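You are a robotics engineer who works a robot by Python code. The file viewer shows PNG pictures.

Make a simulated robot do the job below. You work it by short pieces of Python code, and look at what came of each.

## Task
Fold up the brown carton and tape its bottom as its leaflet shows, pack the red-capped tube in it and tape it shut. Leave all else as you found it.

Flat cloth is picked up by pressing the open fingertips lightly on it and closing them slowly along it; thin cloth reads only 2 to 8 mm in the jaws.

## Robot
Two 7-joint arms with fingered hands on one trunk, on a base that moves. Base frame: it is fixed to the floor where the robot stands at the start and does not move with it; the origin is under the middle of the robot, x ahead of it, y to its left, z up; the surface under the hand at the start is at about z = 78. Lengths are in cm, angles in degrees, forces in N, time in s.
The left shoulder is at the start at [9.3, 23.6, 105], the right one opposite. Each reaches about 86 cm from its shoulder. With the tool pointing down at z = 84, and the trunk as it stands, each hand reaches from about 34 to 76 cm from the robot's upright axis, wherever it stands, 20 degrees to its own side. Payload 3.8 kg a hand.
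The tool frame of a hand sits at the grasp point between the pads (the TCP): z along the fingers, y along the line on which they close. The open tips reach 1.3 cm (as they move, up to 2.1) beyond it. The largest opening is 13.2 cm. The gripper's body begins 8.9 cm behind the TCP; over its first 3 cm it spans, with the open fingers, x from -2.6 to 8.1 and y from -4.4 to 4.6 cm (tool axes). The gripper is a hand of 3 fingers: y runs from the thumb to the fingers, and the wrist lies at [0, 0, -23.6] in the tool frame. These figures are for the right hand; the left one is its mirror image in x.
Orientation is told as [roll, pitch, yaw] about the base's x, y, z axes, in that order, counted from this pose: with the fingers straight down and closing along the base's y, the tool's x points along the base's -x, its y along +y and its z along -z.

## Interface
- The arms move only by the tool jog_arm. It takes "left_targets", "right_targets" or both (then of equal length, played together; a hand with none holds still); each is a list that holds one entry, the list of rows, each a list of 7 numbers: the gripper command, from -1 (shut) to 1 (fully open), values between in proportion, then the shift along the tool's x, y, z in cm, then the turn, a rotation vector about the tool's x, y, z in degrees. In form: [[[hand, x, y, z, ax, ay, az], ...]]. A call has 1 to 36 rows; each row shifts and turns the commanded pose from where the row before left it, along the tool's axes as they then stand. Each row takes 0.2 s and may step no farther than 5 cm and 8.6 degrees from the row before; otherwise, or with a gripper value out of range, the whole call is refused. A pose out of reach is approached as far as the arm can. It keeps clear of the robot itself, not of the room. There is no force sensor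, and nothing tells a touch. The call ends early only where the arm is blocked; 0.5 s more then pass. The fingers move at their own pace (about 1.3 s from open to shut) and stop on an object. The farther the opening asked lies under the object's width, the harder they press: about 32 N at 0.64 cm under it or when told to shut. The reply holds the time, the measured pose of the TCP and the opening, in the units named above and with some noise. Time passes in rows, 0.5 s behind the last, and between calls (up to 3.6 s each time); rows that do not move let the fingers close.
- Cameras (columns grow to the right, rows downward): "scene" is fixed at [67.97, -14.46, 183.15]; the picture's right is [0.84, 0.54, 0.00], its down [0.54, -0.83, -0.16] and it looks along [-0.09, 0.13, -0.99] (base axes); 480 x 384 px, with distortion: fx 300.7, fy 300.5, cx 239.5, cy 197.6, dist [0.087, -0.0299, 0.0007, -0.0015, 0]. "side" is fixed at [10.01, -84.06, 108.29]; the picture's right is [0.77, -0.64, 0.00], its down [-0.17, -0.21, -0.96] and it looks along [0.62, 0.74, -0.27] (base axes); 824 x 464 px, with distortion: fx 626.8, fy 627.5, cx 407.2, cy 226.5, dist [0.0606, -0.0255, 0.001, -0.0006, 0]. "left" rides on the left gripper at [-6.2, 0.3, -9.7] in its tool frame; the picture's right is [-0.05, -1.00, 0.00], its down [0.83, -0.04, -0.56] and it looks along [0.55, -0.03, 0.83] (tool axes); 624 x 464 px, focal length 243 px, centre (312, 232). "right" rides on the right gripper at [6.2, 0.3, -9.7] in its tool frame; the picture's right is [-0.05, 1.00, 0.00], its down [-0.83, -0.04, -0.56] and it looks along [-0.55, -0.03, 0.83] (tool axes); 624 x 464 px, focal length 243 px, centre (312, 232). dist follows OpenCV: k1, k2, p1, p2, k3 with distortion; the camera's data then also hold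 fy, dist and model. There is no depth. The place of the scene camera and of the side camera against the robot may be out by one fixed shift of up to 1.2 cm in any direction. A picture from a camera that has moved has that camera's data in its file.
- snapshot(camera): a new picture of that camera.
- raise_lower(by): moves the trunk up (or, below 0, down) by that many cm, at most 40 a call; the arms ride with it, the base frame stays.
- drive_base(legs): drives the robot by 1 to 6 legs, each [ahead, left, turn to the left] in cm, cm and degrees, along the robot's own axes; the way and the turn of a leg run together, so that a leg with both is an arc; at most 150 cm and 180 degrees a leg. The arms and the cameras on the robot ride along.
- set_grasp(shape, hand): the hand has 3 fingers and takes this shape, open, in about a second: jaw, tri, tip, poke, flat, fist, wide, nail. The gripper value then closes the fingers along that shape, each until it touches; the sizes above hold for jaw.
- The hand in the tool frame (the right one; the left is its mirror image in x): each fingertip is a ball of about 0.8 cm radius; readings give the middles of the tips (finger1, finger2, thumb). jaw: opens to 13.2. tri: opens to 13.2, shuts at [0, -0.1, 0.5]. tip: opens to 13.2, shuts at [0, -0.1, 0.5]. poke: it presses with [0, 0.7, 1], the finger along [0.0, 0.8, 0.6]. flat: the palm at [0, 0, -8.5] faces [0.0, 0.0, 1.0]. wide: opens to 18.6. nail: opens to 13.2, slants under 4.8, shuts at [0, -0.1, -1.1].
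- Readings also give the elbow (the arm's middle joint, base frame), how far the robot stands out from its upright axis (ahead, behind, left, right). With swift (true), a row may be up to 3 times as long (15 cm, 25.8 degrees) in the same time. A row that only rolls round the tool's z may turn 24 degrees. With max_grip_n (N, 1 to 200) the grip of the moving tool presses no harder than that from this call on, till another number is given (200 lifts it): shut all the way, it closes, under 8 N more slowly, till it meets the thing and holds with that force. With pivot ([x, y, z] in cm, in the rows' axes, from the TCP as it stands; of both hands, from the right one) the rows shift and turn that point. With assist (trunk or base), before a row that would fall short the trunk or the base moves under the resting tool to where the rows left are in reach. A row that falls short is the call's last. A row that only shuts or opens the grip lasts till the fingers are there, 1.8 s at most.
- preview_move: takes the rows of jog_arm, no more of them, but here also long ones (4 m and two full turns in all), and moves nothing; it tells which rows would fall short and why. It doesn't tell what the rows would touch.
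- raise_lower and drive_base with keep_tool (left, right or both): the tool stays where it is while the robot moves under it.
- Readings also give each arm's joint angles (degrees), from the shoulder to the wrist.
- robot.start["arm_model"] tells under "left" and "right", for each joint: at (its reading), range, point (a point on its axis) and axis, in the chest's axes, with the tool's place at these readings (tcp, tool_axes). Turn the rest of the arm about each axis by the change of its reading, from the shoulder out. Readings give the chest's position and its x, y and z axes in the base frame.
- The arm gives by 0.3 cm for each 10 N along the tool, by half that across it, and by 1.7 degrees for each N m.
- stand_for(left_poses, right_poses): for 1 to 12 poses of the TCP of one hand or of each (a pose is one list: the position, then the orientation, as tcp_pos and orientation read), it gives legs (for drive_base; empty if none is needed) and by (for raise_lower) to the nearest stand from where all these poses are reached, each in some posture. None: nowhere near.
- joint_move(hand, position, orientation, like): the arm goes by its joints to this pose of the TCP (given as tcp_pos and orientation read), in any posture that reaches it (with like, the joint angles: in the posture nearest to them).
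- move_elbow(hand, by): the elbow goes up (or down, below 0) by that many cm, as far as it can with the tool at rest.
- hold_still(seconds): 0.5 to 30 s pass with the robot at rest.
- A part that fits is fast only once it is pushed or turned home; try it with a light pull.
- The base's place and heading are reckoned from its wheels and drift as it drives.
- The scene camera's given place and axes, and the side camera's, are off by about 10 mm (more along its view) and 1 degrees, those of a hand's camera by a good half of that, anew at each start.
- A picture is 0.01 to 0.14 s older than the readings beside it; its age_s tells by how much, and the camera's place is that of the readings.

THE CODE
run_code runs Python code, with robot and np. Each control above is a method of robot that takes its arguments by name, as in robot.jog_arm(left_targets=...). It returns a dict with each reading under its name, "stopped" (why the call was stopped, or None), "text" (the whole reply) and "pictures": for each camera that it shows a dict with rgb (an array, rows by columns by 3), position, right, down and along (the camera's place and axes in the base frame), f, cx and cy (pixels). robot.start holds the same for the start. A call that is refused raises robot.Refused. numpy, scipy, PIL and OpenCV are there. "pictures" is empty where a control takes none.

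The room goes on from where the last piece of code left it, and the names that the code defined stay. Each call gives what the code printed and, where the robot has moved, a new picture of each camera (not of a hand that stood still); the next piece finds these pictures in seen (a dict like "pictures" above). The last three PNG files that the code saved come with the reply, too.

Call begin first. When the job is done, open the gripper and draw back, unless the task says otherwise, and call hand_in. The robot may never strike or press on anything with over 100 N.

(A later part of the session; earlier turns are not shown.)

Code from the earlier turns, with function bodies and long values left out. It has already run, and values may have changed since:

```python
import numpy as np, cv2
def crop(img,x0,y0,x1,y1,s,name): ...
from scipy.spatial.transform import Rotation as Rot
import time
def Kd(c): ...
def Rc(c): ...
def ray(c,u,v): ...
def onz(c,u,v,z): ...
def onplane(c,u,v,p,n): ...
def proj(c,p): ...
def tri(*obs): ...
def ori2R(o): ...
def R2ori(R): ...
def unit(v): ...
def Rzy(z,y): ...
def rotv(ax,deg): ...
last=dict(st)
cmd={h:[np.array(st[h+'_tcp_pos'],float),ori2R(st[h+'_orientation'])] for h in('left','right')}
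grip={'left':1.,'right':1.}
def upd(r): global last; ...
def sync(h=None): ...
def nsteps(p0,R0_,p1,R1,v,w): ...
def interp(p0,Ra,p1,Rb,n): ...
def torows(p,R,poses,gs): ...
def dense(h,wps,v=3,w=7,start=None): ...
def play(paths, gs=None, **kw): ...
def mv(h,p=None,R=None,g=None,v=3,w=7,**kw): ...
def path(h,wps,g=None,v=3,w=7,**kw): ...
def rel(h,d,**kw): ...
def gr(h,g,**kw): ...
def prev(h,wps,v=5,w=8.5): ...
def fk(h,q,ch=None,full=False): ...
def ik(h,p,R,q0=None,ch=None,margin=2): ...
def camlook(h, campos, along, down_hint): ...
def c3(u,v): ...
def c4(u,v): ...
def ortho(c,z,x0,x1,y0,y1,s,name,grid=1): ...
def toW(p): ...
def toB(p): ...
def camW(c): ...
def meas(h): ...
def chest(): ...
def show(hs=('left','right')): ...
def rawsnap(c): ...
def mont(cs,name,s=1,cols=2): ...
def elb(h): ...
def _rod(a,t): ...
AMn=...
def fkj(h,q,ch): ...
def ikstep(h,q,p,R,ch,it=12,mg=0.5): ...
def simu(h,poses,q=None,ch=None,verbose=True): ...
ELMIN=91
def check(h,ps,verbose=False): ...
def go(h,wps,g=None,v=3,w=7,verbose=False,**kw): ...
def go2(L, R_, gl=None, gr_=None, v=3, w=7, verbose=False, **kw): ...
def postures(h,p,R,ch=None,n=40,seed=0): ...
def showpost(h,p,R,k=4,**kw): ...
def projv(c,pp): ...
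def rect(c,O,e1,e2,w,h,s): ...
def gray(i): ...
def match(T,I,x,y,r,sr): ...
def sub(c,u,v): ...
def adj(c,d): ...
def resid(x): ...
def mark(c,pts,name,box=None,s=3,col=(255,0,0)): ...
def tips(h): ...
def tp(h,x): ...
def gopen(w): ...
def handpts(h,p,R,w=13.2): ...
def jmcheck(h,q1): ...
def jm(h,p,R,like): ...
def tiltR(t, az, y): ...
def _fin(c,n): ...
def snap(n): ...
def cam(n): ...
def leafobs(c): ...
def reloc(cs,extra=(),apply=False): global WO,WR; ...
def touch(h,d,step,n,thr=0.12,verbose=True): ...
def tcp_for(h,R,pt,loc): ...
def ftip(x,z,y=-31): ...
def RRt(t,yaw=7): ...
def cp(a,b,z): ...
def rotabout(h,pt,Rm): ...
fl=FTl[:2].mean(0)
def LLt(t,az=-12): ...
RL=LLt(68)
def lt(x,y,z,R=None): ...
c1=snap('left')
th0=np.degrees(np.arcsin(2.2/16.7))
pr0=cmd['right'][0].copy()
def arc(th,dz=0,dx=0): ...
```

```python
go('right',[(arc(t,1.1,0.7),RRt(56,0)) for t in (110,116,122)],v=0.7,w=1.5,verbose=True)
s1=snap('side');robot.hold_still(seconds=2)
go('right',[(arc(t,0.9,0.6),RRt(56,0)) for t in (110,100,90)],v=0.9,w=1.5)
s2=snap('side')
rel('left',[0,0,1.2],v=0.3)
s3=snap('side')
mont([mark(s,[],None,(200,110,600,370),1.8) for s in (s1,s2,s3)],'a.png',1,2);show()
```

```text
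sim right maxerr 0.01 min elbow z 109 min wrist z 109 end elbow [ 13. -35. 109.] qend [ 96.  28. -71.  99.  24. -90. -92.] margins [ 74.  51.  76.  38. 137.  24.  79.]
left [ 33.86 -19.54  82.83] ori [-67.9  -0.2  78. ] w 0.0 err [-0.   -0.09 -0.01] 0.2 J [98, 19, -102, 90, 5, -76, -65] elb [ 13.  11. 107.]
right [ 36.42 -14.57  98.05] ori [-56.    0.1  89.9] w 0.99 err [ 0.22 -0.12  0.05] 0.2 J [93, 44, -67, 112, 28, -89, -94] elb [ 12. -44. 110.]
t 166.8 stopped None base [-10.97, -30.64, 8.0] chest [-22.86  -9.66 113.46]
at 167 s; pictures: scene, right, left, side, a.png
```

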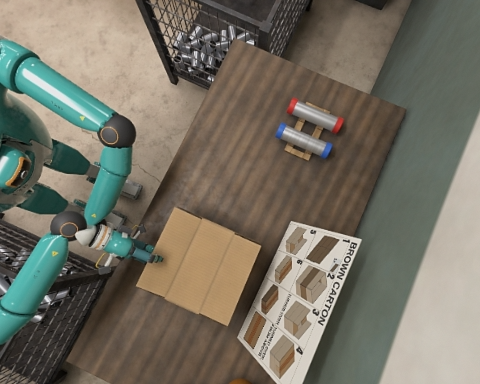

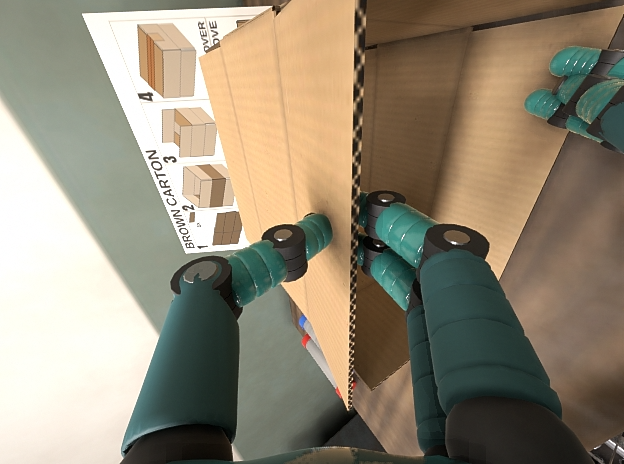

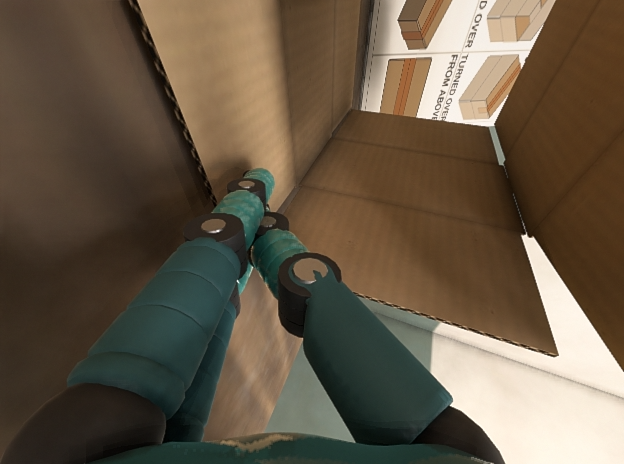

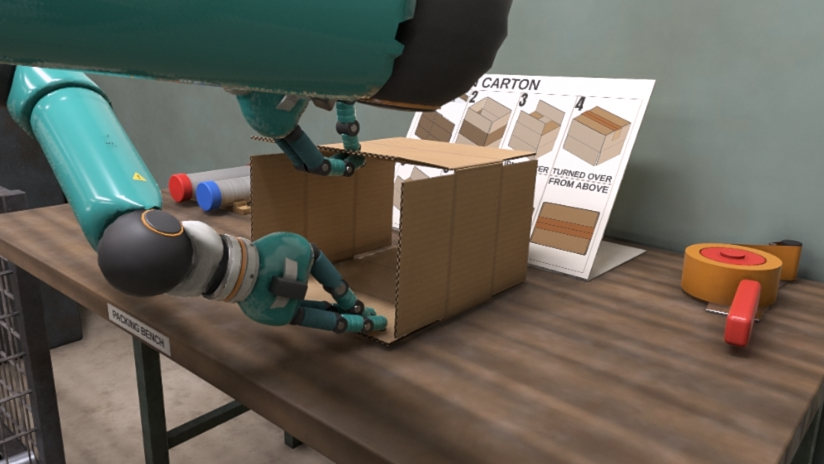

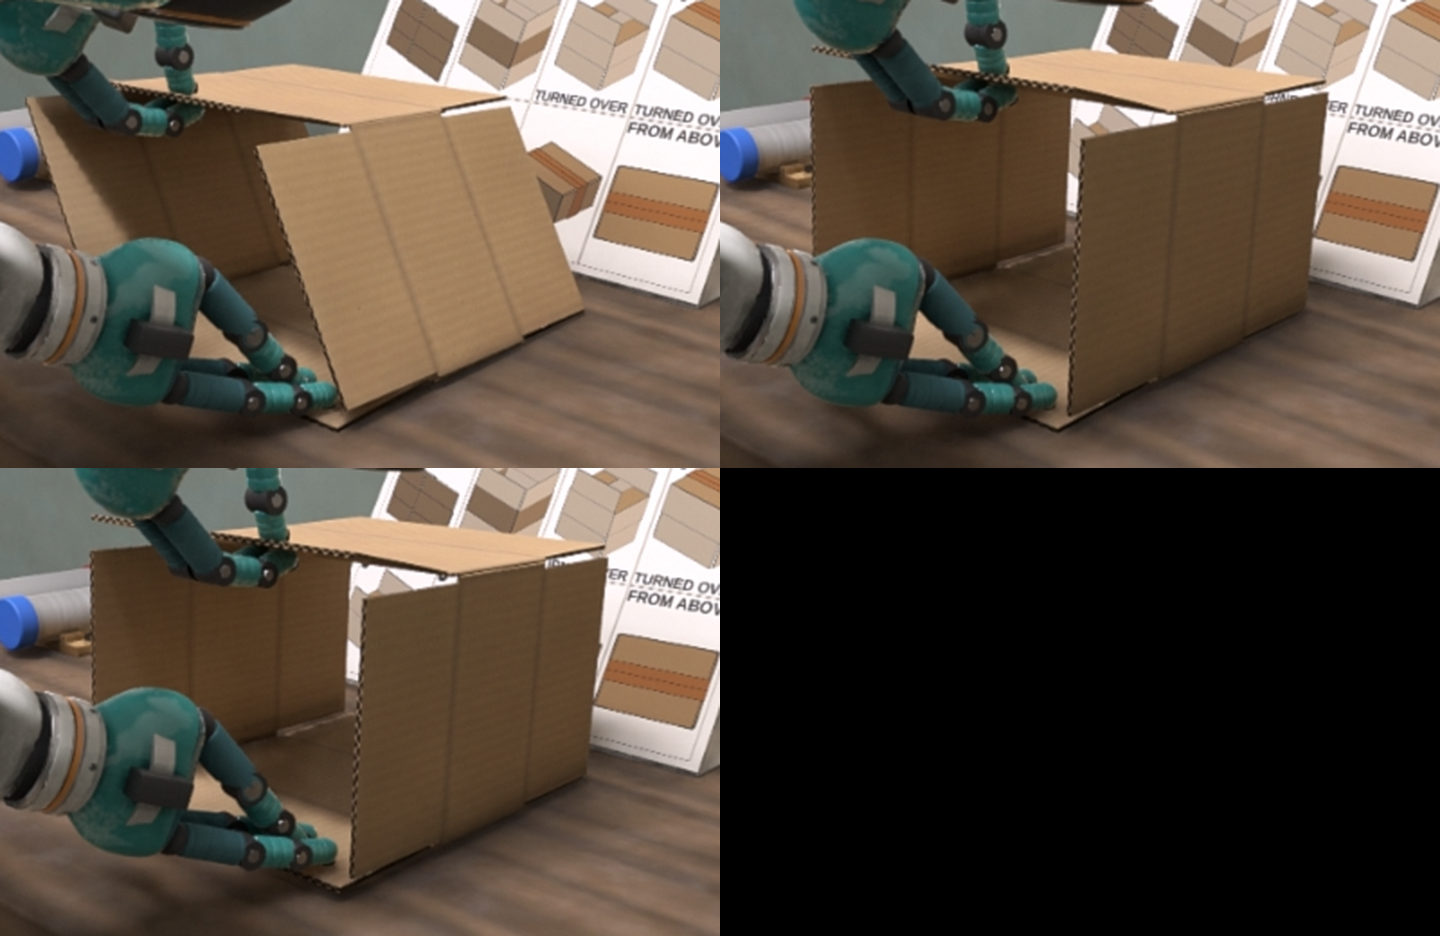

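```python
rel('right',[-0.3,0,-1.2],v=0.4)
rel('left',[0,1.0,1.5],v=0.4)
def boxang():
    cs=snap('side');cl=snap('left');return cs,cl
cs,cl=boxang();mark(cs,[],'a.png',(220,110,580,370),4);show()
```

```text
left [ 33.79 -18.39  84.38] ori [-67.9  -0.1  78. ] w 0.0 err [-0.07  0.06  0.04] 0.1 J [100, 21, -102, 94, 6, -77, -65] elb [ 14.  12. 108.]
right [ 35.98 -14.46  96.9 ] ori [-56.    0.   89.9] w 1.0 err [ 0.08 -0.01  0.1 ] 0.1 J [92, 44, -68, 112, 26, -89, -94] elb [ 12. -44. 109.]
t 169.3 stopped None base [-10.97, -30.64, 8.0] chest [-22.9   -9.57 113.29]
at 169 s; pictures: scene, right, left, side, a.png
```

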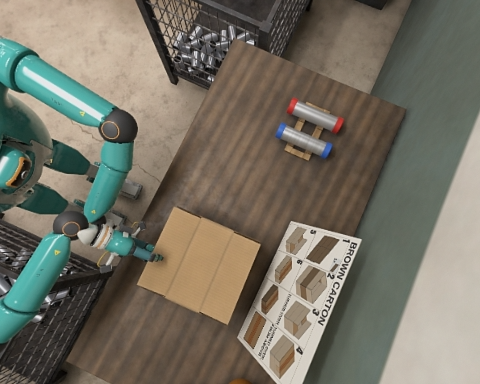

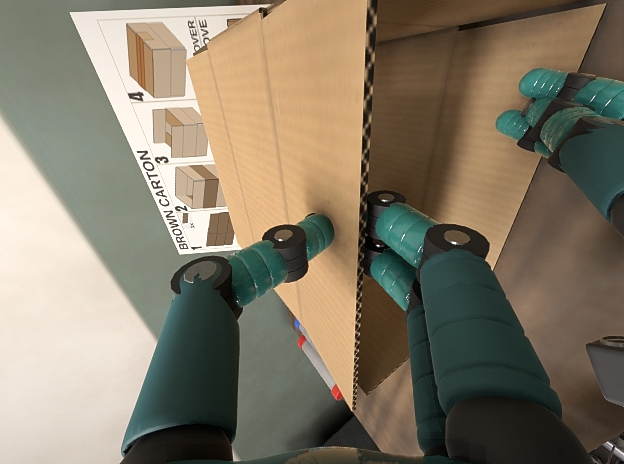

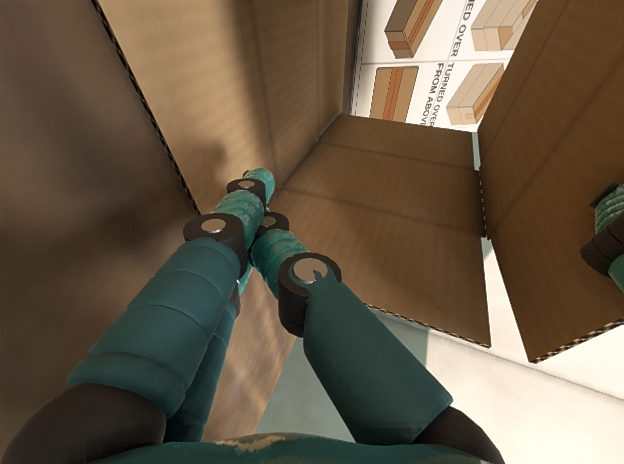

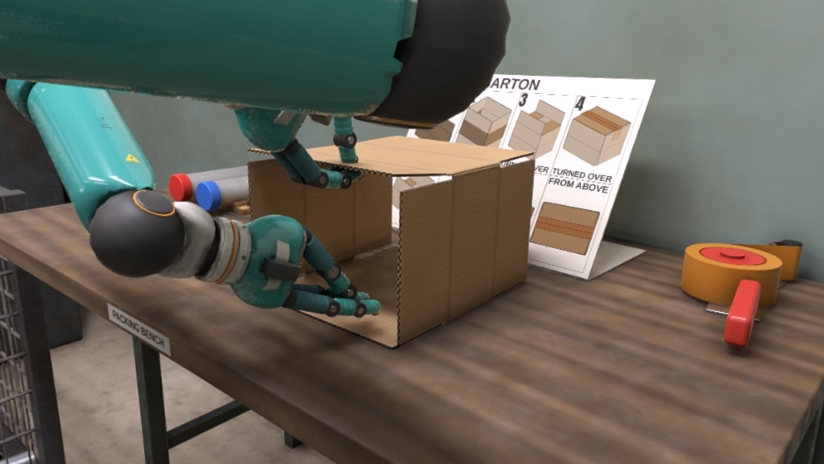

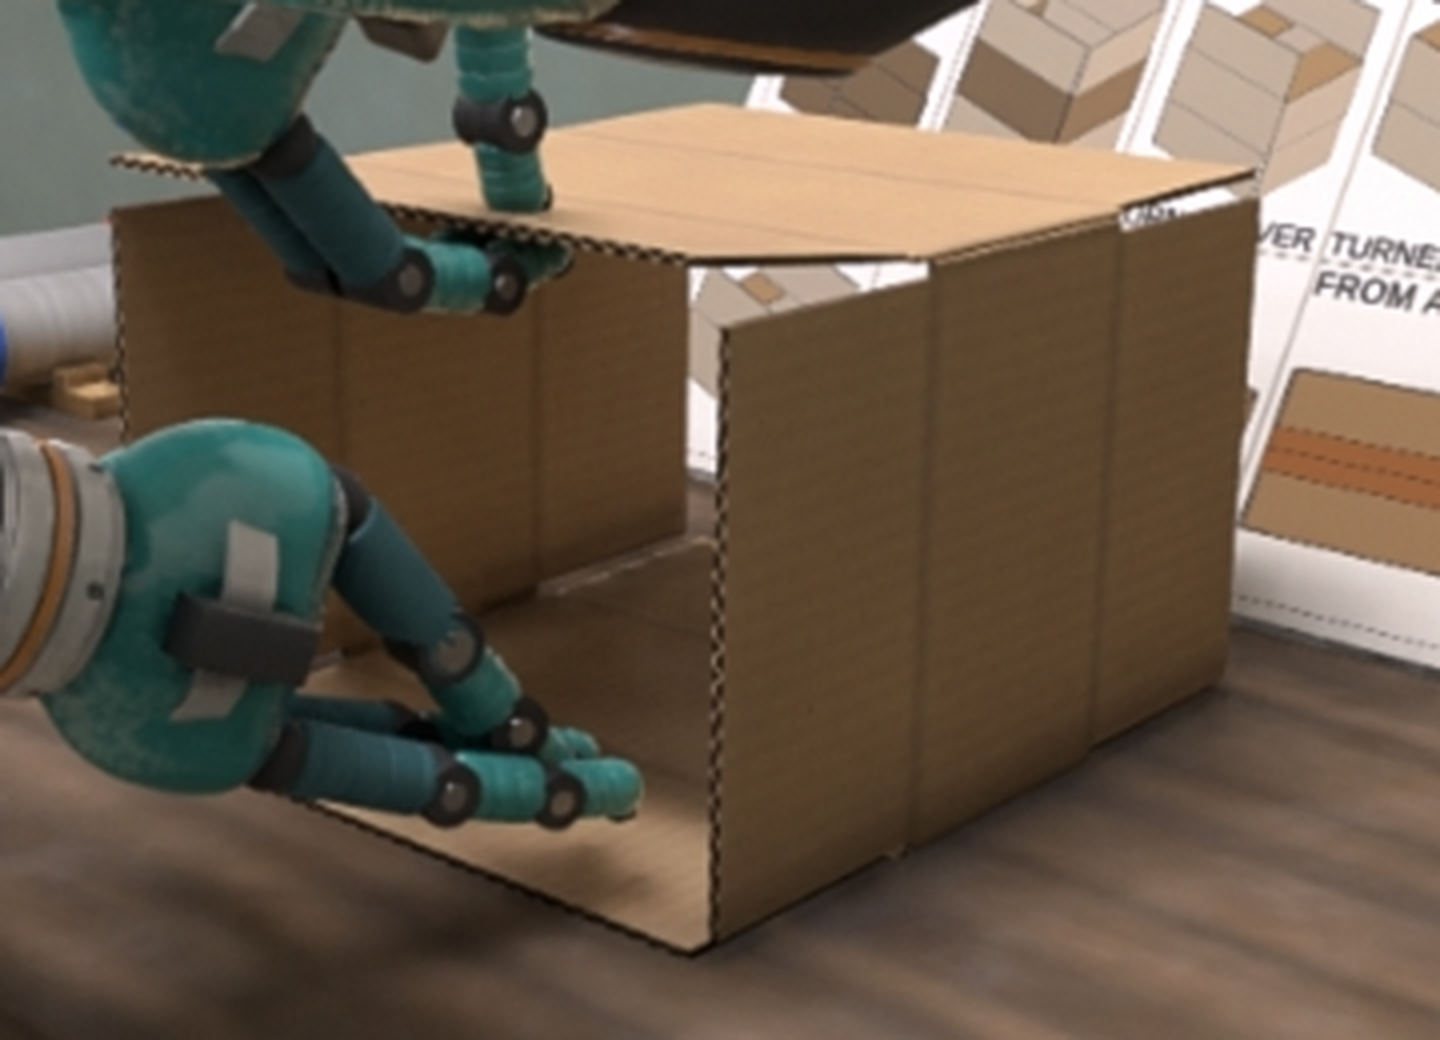

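```python
def sidept(u,v,box=(220,110),s=4): return (box[0]+u/s-.5,box[1]+v/s-.5)
a=onplane(cs,*sidept(724,328),[32.9,0,0],[1,0,0]);b=onplane(cs,*sidept(712,943),[32.9,0,0],[1,0,0]);print(a,b,np.degrees(np.arctan2(a[2]-b[2],-(a[1]-b[1]))))
gr('right',gopen(3.0));robot.hold_still(seconds=2)
cs=snap('side');mark(cs,[],'a.png',(220,110,580,370),4);show()
```

```text
[ 32.9  -24.66  95.48] [ 32.9  -24.36  79.15] 88.94347313819752
left [ 33.78 -18.41  84.36] ori [-67.9  -0.1  78. ] w 0.0 err [-0.08  0.04  0.02] 0.1 J [100, 21, -102, 94, 6, -77, -65] elb [ 13.  12. 108.]
right [ 36.11 -14.5   96.76] ori [-56.    0.1  89.9] w 3.04 err [ 0.21 -0.06 -0.04] 0.2 J [92, 44, -68, 112, 26, -89, -94] elb [ 12. -44. 109.]
t 170.5 stopped None base [-10.97, -30.64, 8.0] chest [-22.91  -9.57 113.3 ]
at 173 s; pictures: scene, right, side, a.png
```

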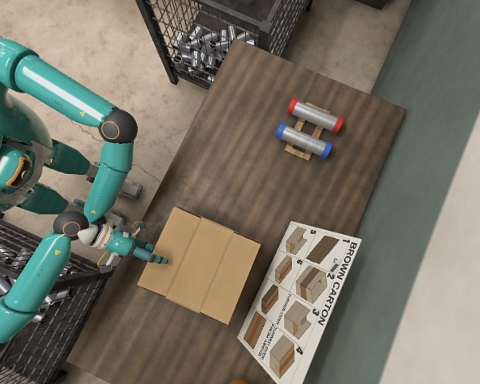

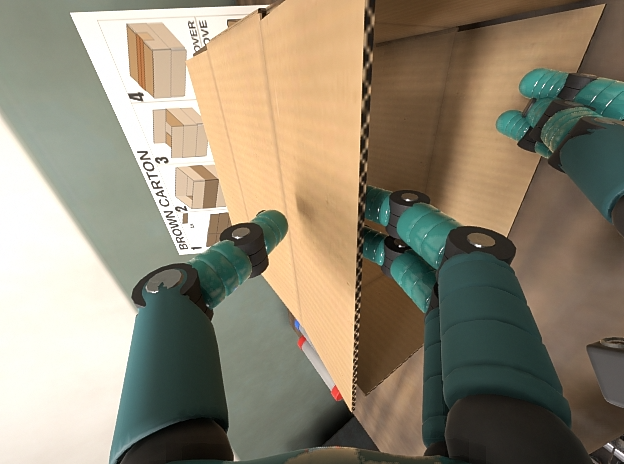

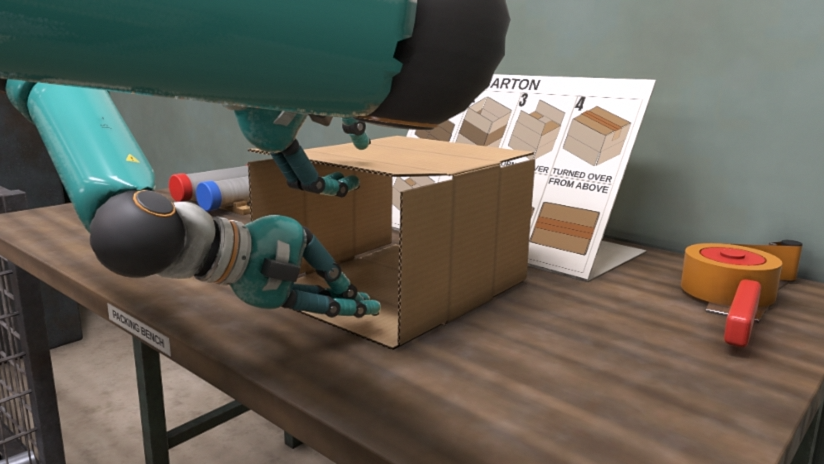

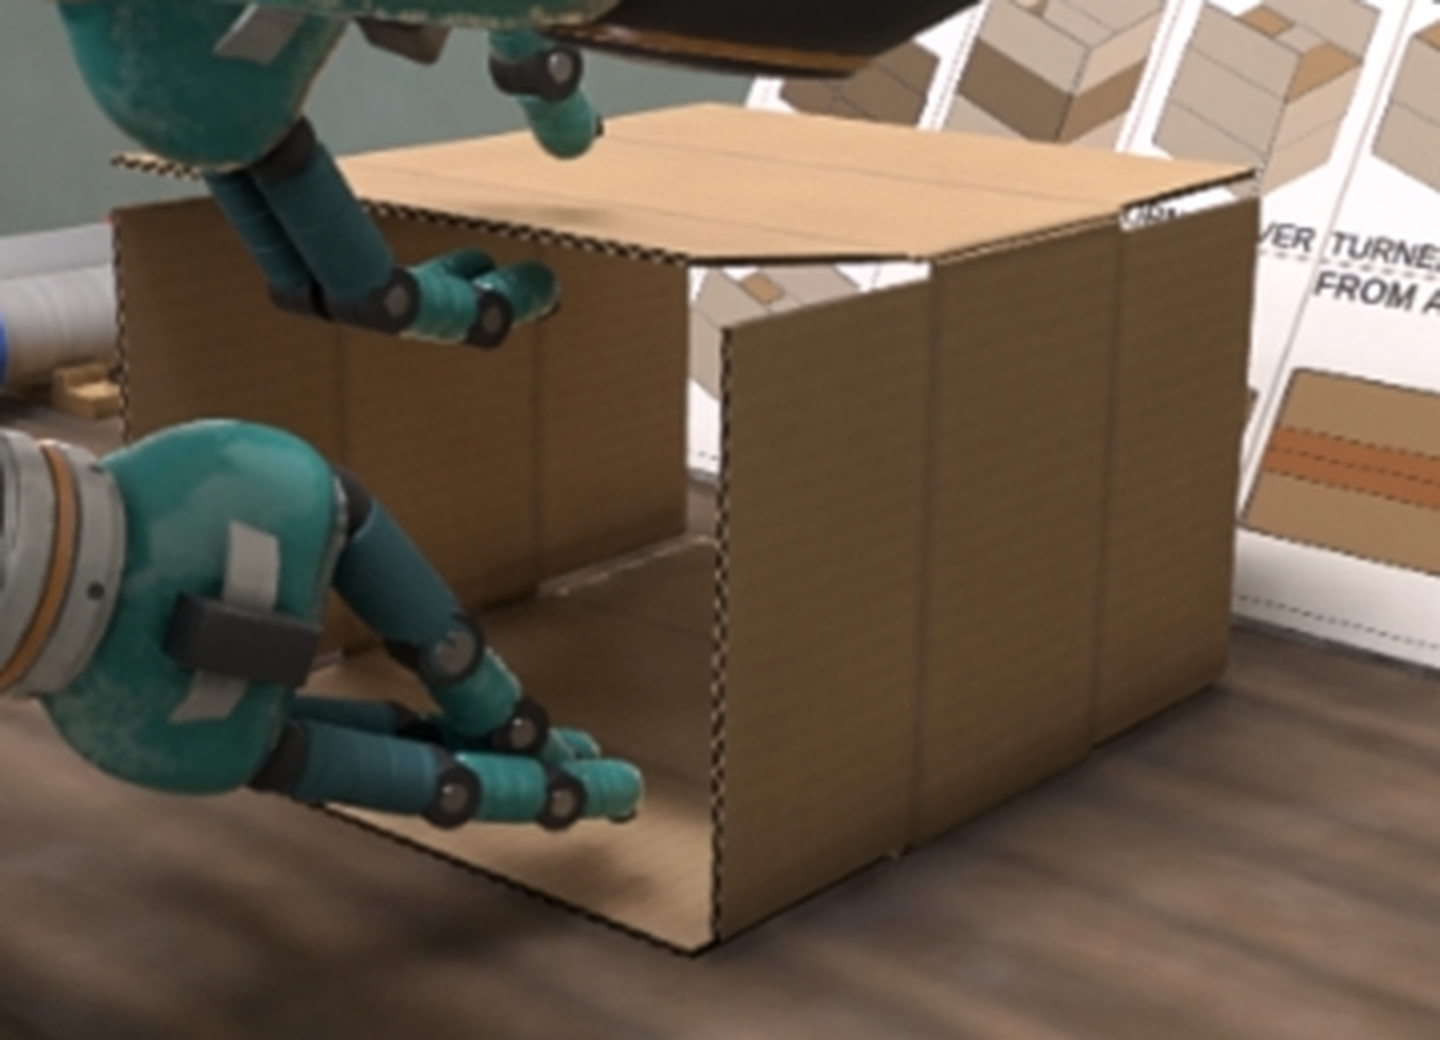

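```python
ROL=np.array([16.27,-2.91]);GU=-2.5   # roller in gun frame (origin handle front), grasp point on handle
def gunR(phi,s):
    s=unit(s);z=np.array([0,0,1.]);f=np.radians(phi)
    u=np.cos(f)*s+np.sin(f)*z;v=np.sin(f)*s-np.cos(f)*z;return np.column_stack([u,v,np.cross(u,v)])
def graspM(beta,flip=1):
    b=np.radians(beta);return Rzy([np.sin(b),0,-np.cos(b)],[0,flip,0])
def tool_from_roller(c,phi,s,M,g=None):
    G=gunR(phi,s);g=np.array([GU-ROL[0],-ROL[1],0]) if g is None else g
    return np.array(c)+G@g,G@M
def keys(C,s,H):
    s=unit(s);z=np.array([0,0,1.]);C=np.array([C[0],C[1],78+H])
    return [(C-13.2*s-6*z,275),(C-13.2*s+1.2*z,275),(C-4*s+1.2*z,265),(C+4*s+1.2*z,240),(C+13.2*s+1.2*z,215),(C+13.2*s-7*z,215),(C+14*s-8*z,250)]
ch=chest();ch=(ch[0],Rot.from_matrix(ch[1]).as_matrix());print(ch)
def evalpath(h,poses,ch,seeds):
    best=(-99,None)
    for q0 in seeds:
        q,e,_=ikstep(h,q0,*poses[0],ch,it=40)
        if e>0.2: continue
        ps=dense(h,poses[1:],8,15,start=poses[0]);o=simu(h,ps,q,ch,False)
        if o['err']>0.3: continue
        sc=min(o['mar'].min(),(o['Q'][:,3].min()-15),(o['el'][:,2].min()-92)*2)
        if sc>best[0]: best=(sc,q,o)
    return best
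seedsR=[[90,60,-70,100,30,-60,-60],[90,60,-70,100,90,-60,30],[90,60,-70,100,-30,-40,60],[90,60,-70,100,-80,40,-60],[110,60,-100,100,30,-60,60]]
t0=time.time();res=[]
for beta in (0,25):
  for psi in (180,160,140,120):
    for dx in (48,54,60,66):
      for dy in (-5,5):
        s=[np.cos(np.radians(psi)),np.sin(np.radians(psi)),0];C=(-25+dx,-10+dy)
        poses=[tool_from_roller(c,f,s,graspM(beta)) for c,f in keys(C,s,18.7)]
        b=evalpath('right',poses,ch,seedsR[:4])
        if b[0]>0: res.append((round(b[0]),beta,psi,dx,dy,b[1].round(0),b[2]['q'].round(0)))
print(time.time()-t0)
for r_ in sorted(res,key=lambda x:-x[0])[:25]: print(r_)
```

```text
(array([-22.91,  -9.57, 113.3 ]), array([[ 0.94, -0.  ,  0.33],
       [ 0.  ,  1.  ,  0.  ],
       [-0.33, -0.  ,  0.94]]))
24.996282815933228
(20, 25, 140, 66, 5, array([100.,  40., -50.,  42., 112., -48.,  52.]), array([112.,  38., -77., 114.,  31., -60., 149.]))
(17, 0, 120, 66, -5, array([ 72.,  65., -45.,  87.,  36.,  -6., 137.]), array([ 79.,  33., -58., 116., -12., -64., 143.]))
(17, 25, 140, 60, 5, array([ 92.,  52., -50.,  70., 102., -42.,  72.]), array([111.,  35., -74., 124.,  29., -72., 153.]))
(17, 25, 120, 66, 5, array([ 102.,   61.,  -70.,   83., -108.,   30.,  -59.]), array([ 123.,   21.,  -85.,   94., -146.,   73.,  -17.]))
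(16, 0, 120, 60, 5, array([ 62.,  50., -28., 105.,  21., -30., 136.]), array([ 84.,  15., -64., 110., -18., -76., 143.]))
(16, 0, 120, 66, 5, array([ 70.,  48., -34.,  89.,  27., -21., 132.]), array([ 83.,  15., -59., 100., -16., -65., 141.]))
(16, 25, 120, 66, -5, array([ 82.,  63., -40.,  80.,  81., -42.,  95.]), array([103.,  34., -67., 112.,  25., -82., 148.]))
(15, 0, 120, 54, 5, array([ 55.,  52., -25., 119.,  16., -37., 141.]), array([ 86.,  13., -70., 118., -19., -88., 145.]))
(15, 0, 120, 60, -5, array([ 58.,  68., -31., 103.,  29., -14., 142.]), array([ 79.,  32., -63., 127., -15., -75., 144.]))
(15, 25, 120, 60, 5, array([ 101.,   69.,  -70.,  100., -120.,   33.,  -42.]), array([ 126.,   20.,  -85.,  104., -145.,   82.,  -10.]))
(12, 25, 120, 54, 5, array([  99.,   76.,  -69.,  115., -129.,   38.,  -30.]), array([ 129.,   17.,  -84.,  111., -142.,   90.,   -3.]))
(12, 25, 120, 60, -5, array([ 94.,  80., -66.,  98., -98.,  27., -67.]), array([ 117.,   36.,  -80.,  122., -149.,   86.,  -14.]))
(11, 25, 140, 54, 5, array([ 94.,  64., -60.,  90., -80.,  33., -94.]), array([ 120.,   33.,  -80.,  132., -150.,   79.,  -13.]))
(10, 25, 140, 66, -5, array([100.,  48., -54.,  35., 127., -55.,  39.]), array([111.,  57., -80., 127.,  31., -53., 151.]))
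(9, 0, 140, 60, 5, array([102.,  60., -90.,  78.,  62.,  19., 131.]), array([ 72.,  28., -55., 126.,  -5., -54., 130.]))
(8, 0, 140, 54, 5, array([ 84.,  65., -63.,  95.,  59.,   3., 121.]), array([ 76.,  28., -64., 135., -11., -66., 137.]))
(8, 0, 140, 66, 5, array([ 110.,   48., -105.,   54.,   58.,   31.,  148.]), array([ 71.,  27., -49., 115.,   2., -43., 123.]))
(7, 25, 120, 48, 5, array([  98.,   81.,  -67.,  128., -134.,   43.,  -21.]), array([ 134.,   13.,  -83.,  117., -137.,   98.,    4.]))
(5, 0, 140, 66, -5, array([ 107.,   54., -107.,   48.,   48.,   42.,  158.]), array([ 62.,  43., -41., 125.,  12., -37., 119.]))
(5, 25, 140, 48, 5, array([ 95.,  73., -64., 106., -90.,  28., -78.]), array([ 128.,   27.,  -82.,  139., -147.,   88.,   -2.]))
(5, 25, 120, 54, -5, array([  93.,   89.,  -67.,  112., -109.,   26.,  -53.]), array([ 121.,   33.,  -81.,  131., -146.,   95.,   -6.]))
(4, 0, 120, 48, 5, array([ 46.,  47., -17., 131.,  17., -46., 134.]), array([ 86.,   7., -73., 124., -23., -99., 143.]))
(4, 0, 120, 54, -5, array([ 47.,  71., -22., 116.,  22., -20., 149.]), array([ 82.,  30., -70., 135., -17., -88., 147.]))
(4, 25, 140, 60, -5, array([ 92.,  62., -54.,  67., 122., -45.,  54.]), array([111.,  56., -78., 138.,  29., -64., 156.]))
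(1, 0, 160, 60, 5, array([ 97.,  27., -37.,  20., 144., -62.,   7.]), array([ 118.,   57., -108.,  130.,  130.,   39.,   33.]))
at 173 s; pictures: none, as the robot has not moved
```

```python
gr('right',gopen(4.5))
go2([(cmd['left'][0]+[-6,3,1],None)],[(cmd['right'][0]+[-7,0,1.0],None)],v=1.5)
go2([([27,4,90],None)],[([30,-25,99],None)],v=2.5)
def SL(t,yaw=0): return rotv([0,0,1],yaw)@tiltR(t,0,[0,1,0])
def SR(t,yaw=0,sg=-1): return rotv([0,0,1],yaw)@tiltR(t,0,[0,sg,0])
def bestpath(h,poses,n=30,ch=None,k=3):
    ch=ch or chest();ch=(ch[0],Rot.from_matrix(ch[1]).as_matrix());out=[]
    ps=dense(h,poses[1:],5,10,start=(np.array(poses[0][0],float),poses[0][1]))
    for m,q,el,wr in postures(h,poses[0][0],poses[0][1],ch=ch,n=n):
        if el[2]<ELMIN+3: continue
        o=simu(h,ps,q,ch,False)
        if o['err']<0.3: out.append((min(o['mar'].min(),m,(o['el'][:,2].min()-ELMIN)*3),q,o))
    out.sort(key=lambda x:-x[0])
    if not out: print('  none')
    for s,q,o in out[:k]: print(' ',h,'score %.0f'%s,q.round(0),'->',o['q'].round(0),'elbow',o['el'][0].round(0),o['el'][-1].round(0),'minz %.0f'%o['el'][:,2].min())
    return out
for t0_,t1_ in ((90,0),(85,-5)):
    bl=bestpath('left',[([29,-0.3,88],SL(t0_)),([36,-0.3,88],SL(t0_)),([36,-0.3,98],SL(t0_-15)),([35,-0.3,106],SL(35)),([35,-0.3,103],SL(t1_))])
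    for sg in (-1,1): br=bestpath('right',[([29,-24.4,88],SR(t0_,0,sg)),([36,-24.4,88],SR(t0_,0,sg)),([36,-24.4,98],SR(t0_-15,0,sg)),([35,-24.4,106],SR(35,0,sg)),([35,-24.4,103],SR(t1_,0,sg))])
show()
```

```text
none
  none
  none
  none
  none
  none
left [26.93  4.09 90.07] ori [-67.9  -0.1  77.9] w 0.0 err [-0.07  0.09  0.07] 0.2 J [102, 63, -113, 136, -9, -78, -61] elb [  8.  33. 116.]
right [ 30.13 -25.13  98.97] ori [-56.    0.1  90. ] w 4.54 err [ 0.13 -0.13 -0.03] 0.1 J [86, 65, -63, 133, 31, -88, -93] elb [  6. -55. 112.]
t 177.2 stopped None base [-10.98, -30.64, 8.0] chest [-22.9   -9.66 113.38]
at 177 s; pictures: scene, right, left, side
```

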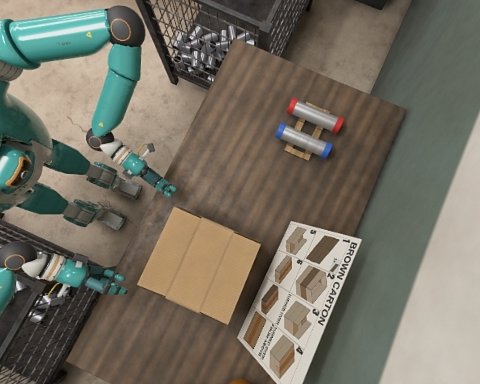

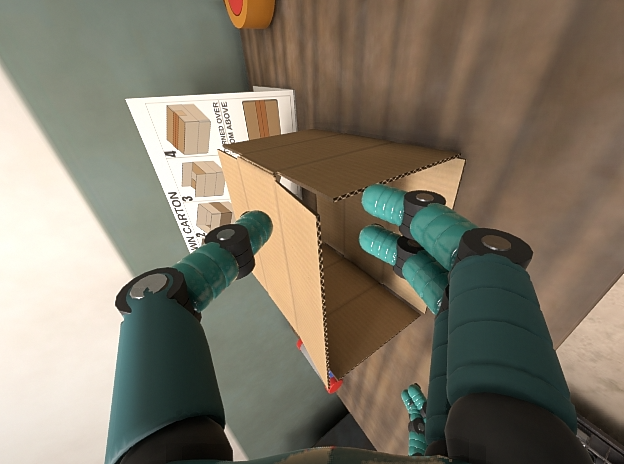

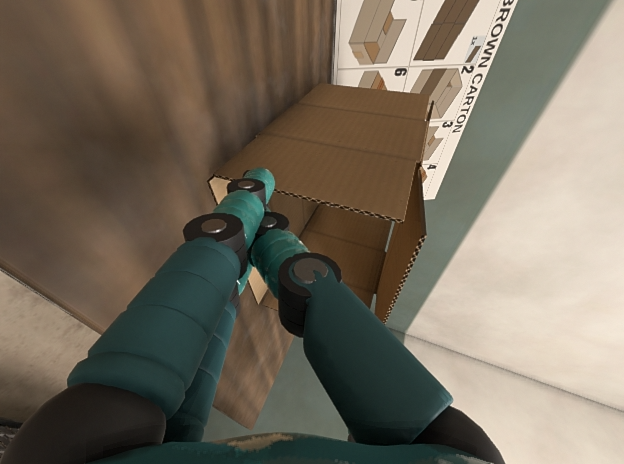

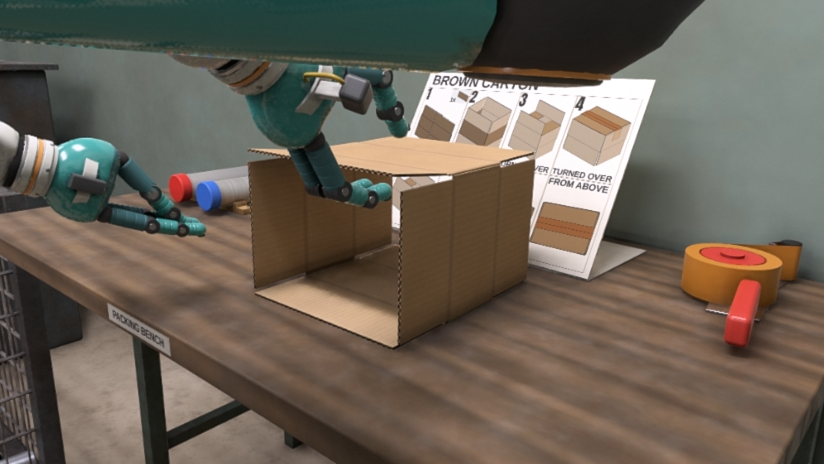

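```python
for p,R in [([29,-0.3,88],SL(90)),([36,-0.3,98],SL(75)),([35,-0.3,106],SL(35)),([35,-0.3,103],SL(0))]:
    print(p);showpost('left',p,R,k=3)
for p,R in [([29,-24.4,88],SR(90)),([36,-24.4,98],SR(75)),([35,-24.4,106],SR(35)),([35,-24.4,103],SR(0))]:
    print(p);showpost('right',p,R,k=3)
print([fkj(h,last[h+'_joint angles'],chest())[3][:3] for h in ('left','right')])
```

```text
[29, -0.3, 88]
  margin 3 [  64.   42.  -83.  116.  -41.  -92. -169.] elbow [ 4. 29. 95.] wrist [ 5. -0. 88.]
  margin 3 [  64.   42.  -83.  116.  -42.  -92. -169.] elbow [ 4. 29. 95.] wrist [ 5. -0. 88.]
  margin 1 [  62.   42.  -80.  116.  -43.  -90. -171.] elbow [ 3. 29. 95.] wrist [ 5. -0. 88.]
[36, -0.3, 98]
  margin 15 [ 62.  38. -46. 119. -11. -84. 157.] elbow [ 5. 27. 95.] wrist [ 13.  -0. 104.]
  margin 12 [ 64.  39. -49. 119. -10. -85. 160.] elbow [ 5. 27. 96.] wrist [ 13.  -0. 104.]
  margin 10 [ 100.   52.  -91.  120.    5.  -86. -162.] elbow [ 11.  28. 114.] wrist [ 13.  -0. 104.]
[35, -0.3, 106]
  margin 37 [ 121.   57.  -81.  102. -105.   78.  -15.] elbow [  9.  27. 125.] wrist [ 21.  -0. 125.]
  margin 23 [ 105.   52.  -60.  102. -115.   92.  -20.] elbow [ 11.  27. 118.] wrist [ 21.  -0. 125.]
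  margin 13 [  96.   46.  -46.  102.   56. -102.  155.] elbow [ 12.  25. 113.] wrist [ 21.  -0. 125.]
[35, -0.3, 103]
  margin 33 [ 135.   39. -114.   61.  -49.   81.  -51.] elbow [ 10.  16. 130.] wrist [ 35.  -0. 127.]
  margin 26 [126.  41. -95.  61. -65.  89. -46.] elbow [ 12.  18. 126.] wrist [ 35.  -0. 127.]
  margin 19 [118.  41. -78.  61. -78.  96. -44.] elbow [ 13.  19. 123.] wrist [ 35.  -0. 127.]
[29, -24.4, 88]
  margin 24 [ 47.  48. -65. 120. 132.  77.   4.] elbow [ -3. -53.  92.] wrist [  5. -24.  88.]
  margin 24 [ 50.  49. -69. 120. 133.  80.   7.] elbow [ -2. -53.  94.] wrist [  5. -24.  88.]
  margin 2 [  54.   50.  -73.  120.  -45.  -83. -170.] elbow [ -0. -53.  95.] wrist [  5. -24.  88.]
[36, -24.4, 98]
  margin 21 [ 53.  41. -35. 123.  -9. -78. 150.] elbow [  1. -49.  93.] wrist [ 13. -24. 104.]
  margin 18 [ 55.  44. -39. 123.  -8. -79. 154.] elbow [  2. -50.  95.] wrist [ 13. -24. 104.]
  margin 9 [  96.   62.  -91.  124.    2.  -81. -163.] elbow [  8. -52. 114.] wrist [ 13. -24. 104.]
[35, -24.4, 106]
  margin 35 [ 113.   64.  -74.  106. -107.   80.  -20.] elbow [  8. -51. 123.] wrist [ 21. -24. 125.]
  margin 23 [ 100.   59.  -54.  106. -114.   92.  -25.] elbow [  9. -50. 117.] wrist [ 21. -24. 125.]
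  margin 16 [ 93.  54. -44. 105.  60. -99. 152.] elbow [ 10. -49. 113.] wrist [ 21. -24. 125.]
[35, -24.4, 103]
  margin 32 [ 131.   48. -107.   66.  -57.   83.  -52.] elbow [ 10. -41. 129.] wrist [ 35. -24. 127.]
  margin 27 [ 137.   45. -120.   66.  -48.   78.  -56.] elbow [  9. -39. 131.] wrist [ 35. -24. 127.]
  margin 18 [116.  48. -77.  66. -79.  97. -46.] elbow [ 12. -43. 122.] wrist [ 35. -24. 127.]
[array([[-21.04,   7.73, 112.73],
       [-18.39,  13.91, 114.28],
       [-11.1 ,  20.18, 115.28]]), array([[-20.98, -27.05, 112.73],
       [-18.46, -33.39, 113.76],
       [-11.84, -40.42, 113.22]])]
at 177 s; pictures: none, as the robot has not moved
```

```python
def simu(h,poses,q=None,ch=None,verbose=True,kn=4.0):
    ch=ch or chest();ch=(ch[0],Rot.from_matrix(ch[1]).as_matrix());q=np.array(last[h+'_joint angles'] if q is None else q,float);rg=AMn[h]['rg']
    E=[];Q=[];EL=[];WRI=[]
    for p,R in poses:
        q,e,ps=ikstep(h,q,p,R,ch)
        if kn:
            J=fkj(h,q,ch)[2];nv=np.linalg.svd(J)[2][-1]
            g=np.maximum(0,25-(q-rg[:,0]))/25-np.maximum(0,25-(rg[:,1]-q))/25
            d=np.dot(g,nv)*kn
            if abs(d)>0.05:
                q2,e2,ps2=ikstep(h,np.clip(q+nv*d,rg[:,0]+.5,rg[:,1]-.5),p,R,ch)
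                if e2<=max(e,0.05): q,e,ps=q2,e2,ps2
        E.append(e);Q.append(q);EL.append(ps[3]);WRI.append(ps[5])
    Q=np.array(Q);EL=np.array(EL);WRI=np.array(WRI);mar=np.minimum(Q-rg[:,0],rg[:,1]-Q).min(0)
    o=dict(err=max(E),q=q,Q=Q,el=EL,wr=WRI,mar=mar,E=E)
    if verbose: print('sim',h,'maxerr %.2f'%max(E),'min elbow z %.0f'%EL[:,2].min(),'min wrist z %.0f'%WRI[:,2].min(),'end elbow',EL[-1].round(0),'qend',q.round(0),'margins',mar.round(0))
    return o
def SL(t,yaw=0): return rotv([0,0,1],yaw)@tiltR(t,0,[0,-1,0])
def SR(t,yaw=0): return rotv([0,0,1],yaw)@tiltR(t,0,[0,1,0])
for h,S_,y in (('left',SL,-0.3),('right',SR,-24.4)):
    for p,t in [([29,y,91],88),([38,y,100],70),([38,y,108],35),([38,y,103],0)]:
        print(h,p);showpost(h,p,S_(t),k=3)
    bestpath(h,[([29,y,91],S_(88)),([36,y,91],S_(88)),([38,y,100],S_(70)),([38,y,108],S_(35)),([38,y,103],S_(0))])
```

```text
left [29, -0.3, 91]
  margin 19 [ 72.  45. -86. 122. -33. -96.  11.] elbow [ 7. 29. 99.] wrist [ 5. -0. 92.]
  margin 8 [  96.   41. -112.  121.  -18. -107.   34.] elbow [ 12.  23. 109.] wrist [ 5. -0. 92.]
  margin 5 [ 105.   36. -123.  121.   -9. -110.   46.] elbow [ 13.  20. 113.] wrist [ 5. -0. 92.]
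left [38, -0.3, 100]
  margin 29 [ 59.  25. -29. 115.  -8. -85. -44.] elbow [ 4. 21. 91.] wrist [ 16.  -0. 108.]
  margin 28 [ 62.  31. -35. 116.  -5. -86. -36.] elbow [ 5. 24. 94.] wrist [ 16.  -0. 108.]
  margin 27 [ 89.  51. -70. 117.  11. -84.  -1.] elbow [ 10.  29. 109.] wrist [ 16.  -0. 108.]
left [38, -0.3, 108]
  margin 22 [106.  48. -56.  93.  63. -93. -27.] elbow [ 12.  25. 118.] wrist [ 24.  -0. 127.]
  margin 21 [105.  48. -55.  93.  63. -94. -27.] elbow [ 12.  25. 118.] wrist [ 24.  -0. 127.]
  margin 19 [ 151.   48. -125.   93.  100.  -49.  -20.] elbow [  5.  20. 137.] wrist [ 24.  -0. 127.]
left [38, -0.3, 103]
  margin 17 [118.  34. -77.  47.  99. -98. -52.] elbow [ 13.  16. 122.] wrist [ 38.  -0. 127.]
  margin 16 [118.  34. -76.  47. -82.  99. 128.] elbow [ 13.  16. 122.] wrist [ 38.  -0. 127.]
  margin 16 [137.  -5. 131.  46.  67.  92.  81.] elbow [  8.  -2. 125.] wrist [ 38.  -0. 127.]
  left score 5 [ 105.   36. -123.  121.   -9. -110.   46.] -> [ 127.   34. -102.   47.  121.  -89.  -55.] elbow [ 13.  20. 113.] [ 12.  15. 126.] minz 113
right [29, -24.4, 91]
  margin 18 [ 69.  55. -85. 126. -35. -92.  14.] elbow [  4. -53. 101.] wrist [  5. -24.  92.]
  margin 11 [  95.   50. -115.  126.  -23. -104.   36.] elbow [ 10. -48. 110.] wrist [  5. -24.  92.]
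  margin 5 [  67.   54.  -83.  126.  144.   91. -167.] elbow [  4. -53. 100.] wrist [  5. -24.  92.]
right [38, -24.4, 100]
  margin 25 [ 54.  32. -24. 119.  -2. -82. -45.] elbow [  2. -45.  91.] wrist [ 16. -24. 108.]
  margin 24 [ 66.  50. -43. 120.   6. -81. -22.] elbow [  5. -51. 100.] wrist [ 16. -24. 108.]
  margin 24 [ 66.  50. -44. 120.   6. -81. -21.] elbow [  5. -51. 100.] wrist [ 16. -24. 108.]
right [38, -24.4, 108]
  margin 23 [102.  56. -53.  97.  65. -92. -31.] elbow [ 10. -49. 118.] wrist [ 24. -24. 127.]
  margin 21 [ 105.   58.  -59.   97. -112.   88.  151.] elbow [ 10. -49. 119.] wrist [ 24. -24. 127.]
  margin 21 [100.  55. -49.  97.  63. -94. -32.] elbow [ 10. -48. 116.] wrist [ 24. -24. 127.]
right [38, -24.4, 103]
  margin 17 [131.  -6. 112.  53.  82.  98.  71.] elbow [  9. -18. 122.] wrist [ 38. -24. 127.]
  margin 16 [116.  42. -76.  53. -81.  99. 126.] elbow [ 13. -39. 122.] wrist [ 38. -24. 127.]
  margin 10 [ 110.   40.  -61.   52.   87. -105.  -53.] elbow [ 13. -39. 119.] wrist [ 38. -24. 127.]
  none
at 177 s; pictures: none, as the robot has not moved
```

```python
cs=cam('side');cl=cam('left');cr=cam('right');sc=cam('scene')
print('Rflap top',tri((cs,401,191.5),(cr,333,199)),'Rflap bot',tri((cs,398,345),(cr,462,157)))
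print('Lflap top',tri((cs,248,162),(cl,404,220),(cr,333,379)),'Lflap bot',tri((cs,254,288),(cl,212,176),(cr,418,313)))
def standpath(S_,y,t0_=84,t1_=-3,z0=91,xe=36): return [([28,y,z0],S_(t0_)),([36,y,z0],S_(t0_)),([37,y,97],S_(t0_-6)),([37,y,104],S_(58)),([36.5,y,108],S_(30)),([xe,y,104],S_(t1_))]
Q0={}
for h,S_,y in (('left',SL,-0.3),('right',SR,-24.4)):
    P_=standpath(S_,y);best=None
    for j1 in (70,80,90,100):
        q,e,_=ikstep(h,[j1,48,-j1-15,123,-25,-100,25],np.array(P_[0][0],float),P_[0][1],chest(),it=60)
        o=simu(h,dense(h,P_[1:],2,4,start=(np.array(P_[0][0],float),P_[0][1])),q);print('   from',q.round(0),e)
        Q0[h,j1]=q
```

```text
Rflap top (array([ 33.32, -24.36,  95.37]), [0.01, 0.01]) Rflap bot (array([ 33.56, -23.75,  78.72]), [0.06, 0.06])
Lflap top (array([33.27,  0.53, 95.28]), [0.27, 0.07, 0.29]) Lflap bot (array([33.06,  0.53, 78.72]), [0.31, 0.17, 0.39])
sim left maxerr 0.00 min elbow z 102 min wrist z 93 end elbow [ 13.  16. 120.] qend [ 115.   34.  -66.   49.   93. -106.  -49.] margins [ 55.  57.  59.  22.  71.   9. 123.]
   from [  77.   46.  -89.  125.  -26. -100.   13.] 0.009866037604688016
sim left maxerr 0.00 min elbow z 104 min wrist z 93 end elbow [ 13.  16. 121.] qend [ 117.   35.  -71.   50.   97. -104.  -49.] margins [ 53.  58.  52.  22.  67.  11. 123.]
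   from [  82.   45.  -96.  125.  -23. -102.   19.] 0.0006073540276296215
sim left maxerr 0.00 min elbow z 106 min wrist z 93 end elbow [ 13.  16. 123.] qend [ 119.   36.  -77.   50.  102. -101.  -49.] margins [ 50.  59.  46.  22.  62.  14. 123.]
   from [  88.   44. -102.  125.  -19. -104.   24.] 0.0009088348211372416
sim left maxerr 0.00 min elbow z 109 min wrist z 93 end elbow [ 13.  16. 124.] qend [121.  36. -83.  50. 107. -99. -50.] margins [ 45.  59.  40.  22.  57.  13. 122.]
   from [  93.   43. -108.  125.  -16. -106.   30.] 0.008654384004416182
sim right maxerr 0.00 min elbow z 104 min wrist z 93 end elbow [ 12. -40. 122.] qend [ 116.   43.  -73.   55.   99. -103.  -51.] margins [ 54.  66.  57.  18.  65.  12. 121.]
   from [ 75.  56. -91. 129. -28. -95.  17.] 0.005342285120762683
sim right maxerr 0.00 min elbow z 106 min wrist z 93 end elbow [ 12. -40. 123.] qend [ 118.   44.  -80.   55.  104. -100.  -52.] margins [ 51.  67.  50.  18.  60.  15. 120.]
   from [ 81.  55. -98. 129. -26. -98.  22.] 0.0018943033310757735
sim right maxerr 0.00 min elbow z 108 min wrist z 93 end elbow [ 12. -40. 124.] qend [122.  44. -87.  55. 110. -97. -53.] margins [ 45.  67.  43.  18.  54.  18. 119.]
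   from [  88.   54. -105.  129.  -23. -100.   28.] 0.0027720684499087495
sim right maxerr 0.00 min elbow z 110 min wrist z 93 end elbow [ 12. -40. 125.] qend [124.  44. -94.  55. 115. -94. -54.] margins [ 39.  67.  36.  18.  49.  17. 118.]
   from [  94.   53. -112.  129.  -20. -102.   33.] 0.010728497678770658
at 177 s; pictures: none, as the robot has not moved
```

```python
upd(robot.set_grasp(shape='jaw',hand='left'));grip['left']=1.;gr('left',gopen(5))
okl=go('left',[([27,0.5,91],SL(84))],verbose=True)
okr=go('right',[([28.5,-27,93],tiltR(70,0,[-0.3,1,-1])),([27.5,-24.2,91],SR(84))],g=gopen(5),verbose=True)
show()
```

```text
sim left maxerr 0.00 min elbow z 99 min wrist z 93 end elbow [ 6. 30. 99.] qend [ 70.  46. -84. 127. -30. -98.   8.] margins [ 71.  69.  36.   9. 134.  17. 117.]
sim right maxerr 0.00 min elbow z 91 min wrist z 93 end elbow [ -5. -53.  91.] qend [ 43.  47. -54. 130. -37. -78. -10.] margins [ 88.  70.  85.   7. 127.  28.  86.]
left [26.83  0.56 91.03] ori [   0.5   84.  -179.4] w 4.93 err [-0.17  0.06  0.03] 0.1 J [71, 47, -85, 128, -30, -99, 9] elb [ 6. 30. 99.]
right [ 27.68 -24.26  91.13] ori [ -1.4 -83.8   1.1] w 5.02 err [ 0.18 -0.06  0.13] 0.4 J [44, 47, -55, 130, -37, -79, -10] elb [ -4. -53.  92.]
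t 186.6 stopped None base [-10.97, -30.64, 8.0] chest [-22.96  -9.58 113.44]
at 187 s; pictures: scene, right, left, side
```

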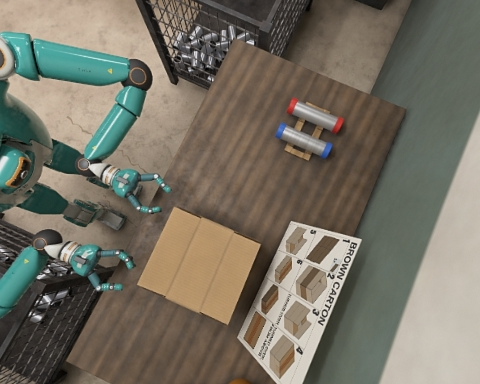

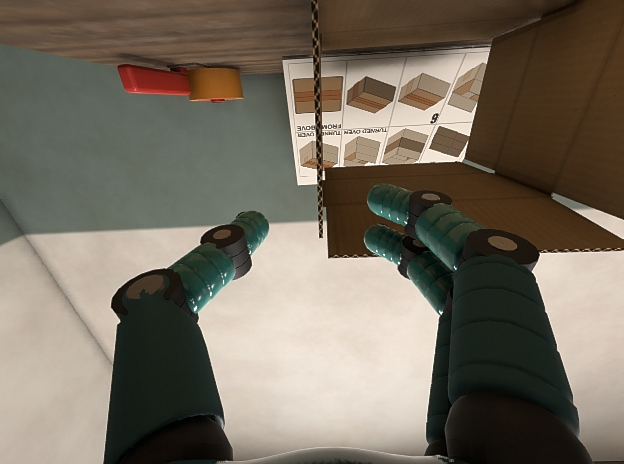

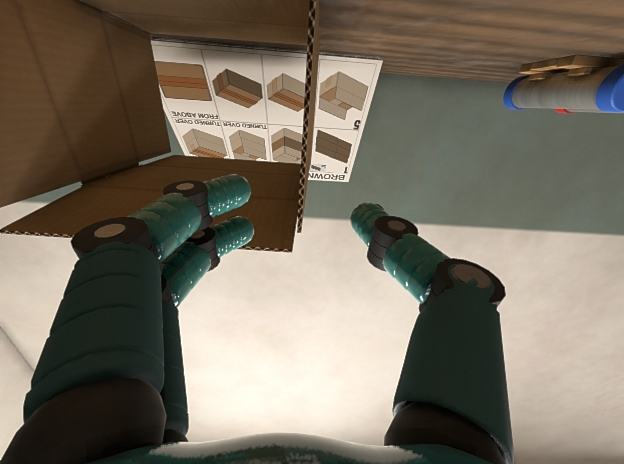

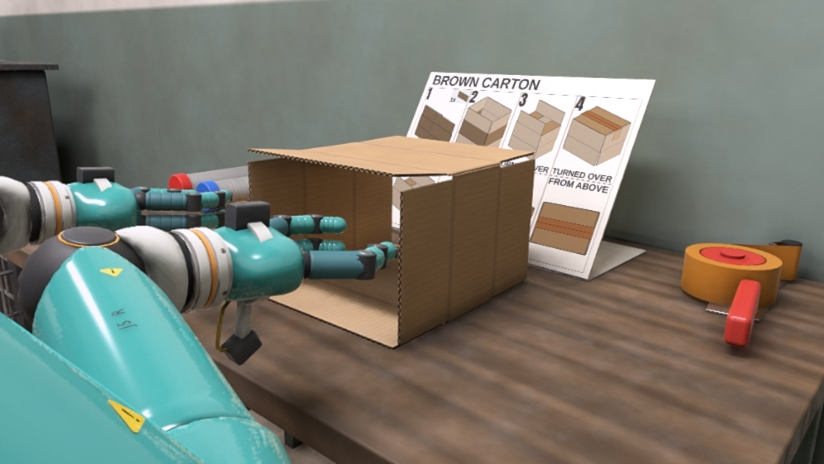

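```python
upd(robot.move_elbow(hand='right',by=14));upd(robot.move_elbow(hand='left',by=6));show()
go2([([36.6,0.5,91],None)],[([36.6,-24.15,91],None)],v=1.5,verbose=True)
play({'left':[tuple(cmd['left'])],'right':[tuple(cmd['right'])]},{'left':-1,'right':-1})
show();print(last['left_fingertips'],last['right_fingertips'])
```

```text
left [26.83  0.57 91.01] ori [   0.8   84.  -179.4] w 4.93 err [-0.17  0.07  0.01] 0.2 J [85, 46, -100, 128, -22, -105, 22] elb [ 10.  27. 105.]
right [ 27.55 -24.25  91.04] ori [  1.4 -84.1  -1.5] w 5.02 err [ 0.05 -0.05  0.04] 0.2 J [82, 55, -100, 130, -26, -99, 23] elb [  8. -51. 106.]
t 189.5 stopped None base [-10.98, -30.64, 8.0] chest [-22.98  -9.57 113.47]
sim left maxerr 0.00 min elbow z 105 min wrist z 93 end elbow [ 10.  27. 107.] qend [ 88.  46. -96. 111. -17. -87.  24.] margins [ 82.  69.  48.  19. 143.  13. 148.]
sim right maxerr 0.00 min elbow z 106 min wrist z 93 end elbow [  8. -50. 108.] qend [ 86.  54. -96. 114. -20. -84.  26.] margins [ 84.  77.  48.  16. 139.  18. 146.]
left [36.65  0.75 91.16] ori [   0.7   84.  -179.6] w 0.0 err [0.05 0.25 0.16] 0.3 J [89, 47, -97, 112, -16, -88, 25] elb [ 11.  27. 107.]
right [ 36.72 -24.25  90.99] ori [  1.5 -84.   -1.3] w 0.12 err [ 0.12 -0.1  -0.01] 0.2 J [86, 54, -96, 114, -20, -84, 25] elb [  9. -50. 107.]
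t 193.8 stopped None base [-10.97, -30.64, 8.0] chest [-22.78  -9.67 113.34]
[[-1.14, 0.79, 0.59], [1.22, 0.83, 0.51], [0.02, -0.62, 0.45]] [[1.23, 0.93, 0.37], [-1.22, 0.93, 0.48], [0.0, -0.65, 0.3]]
at 194 s; pictures: scene, right, left, side
```

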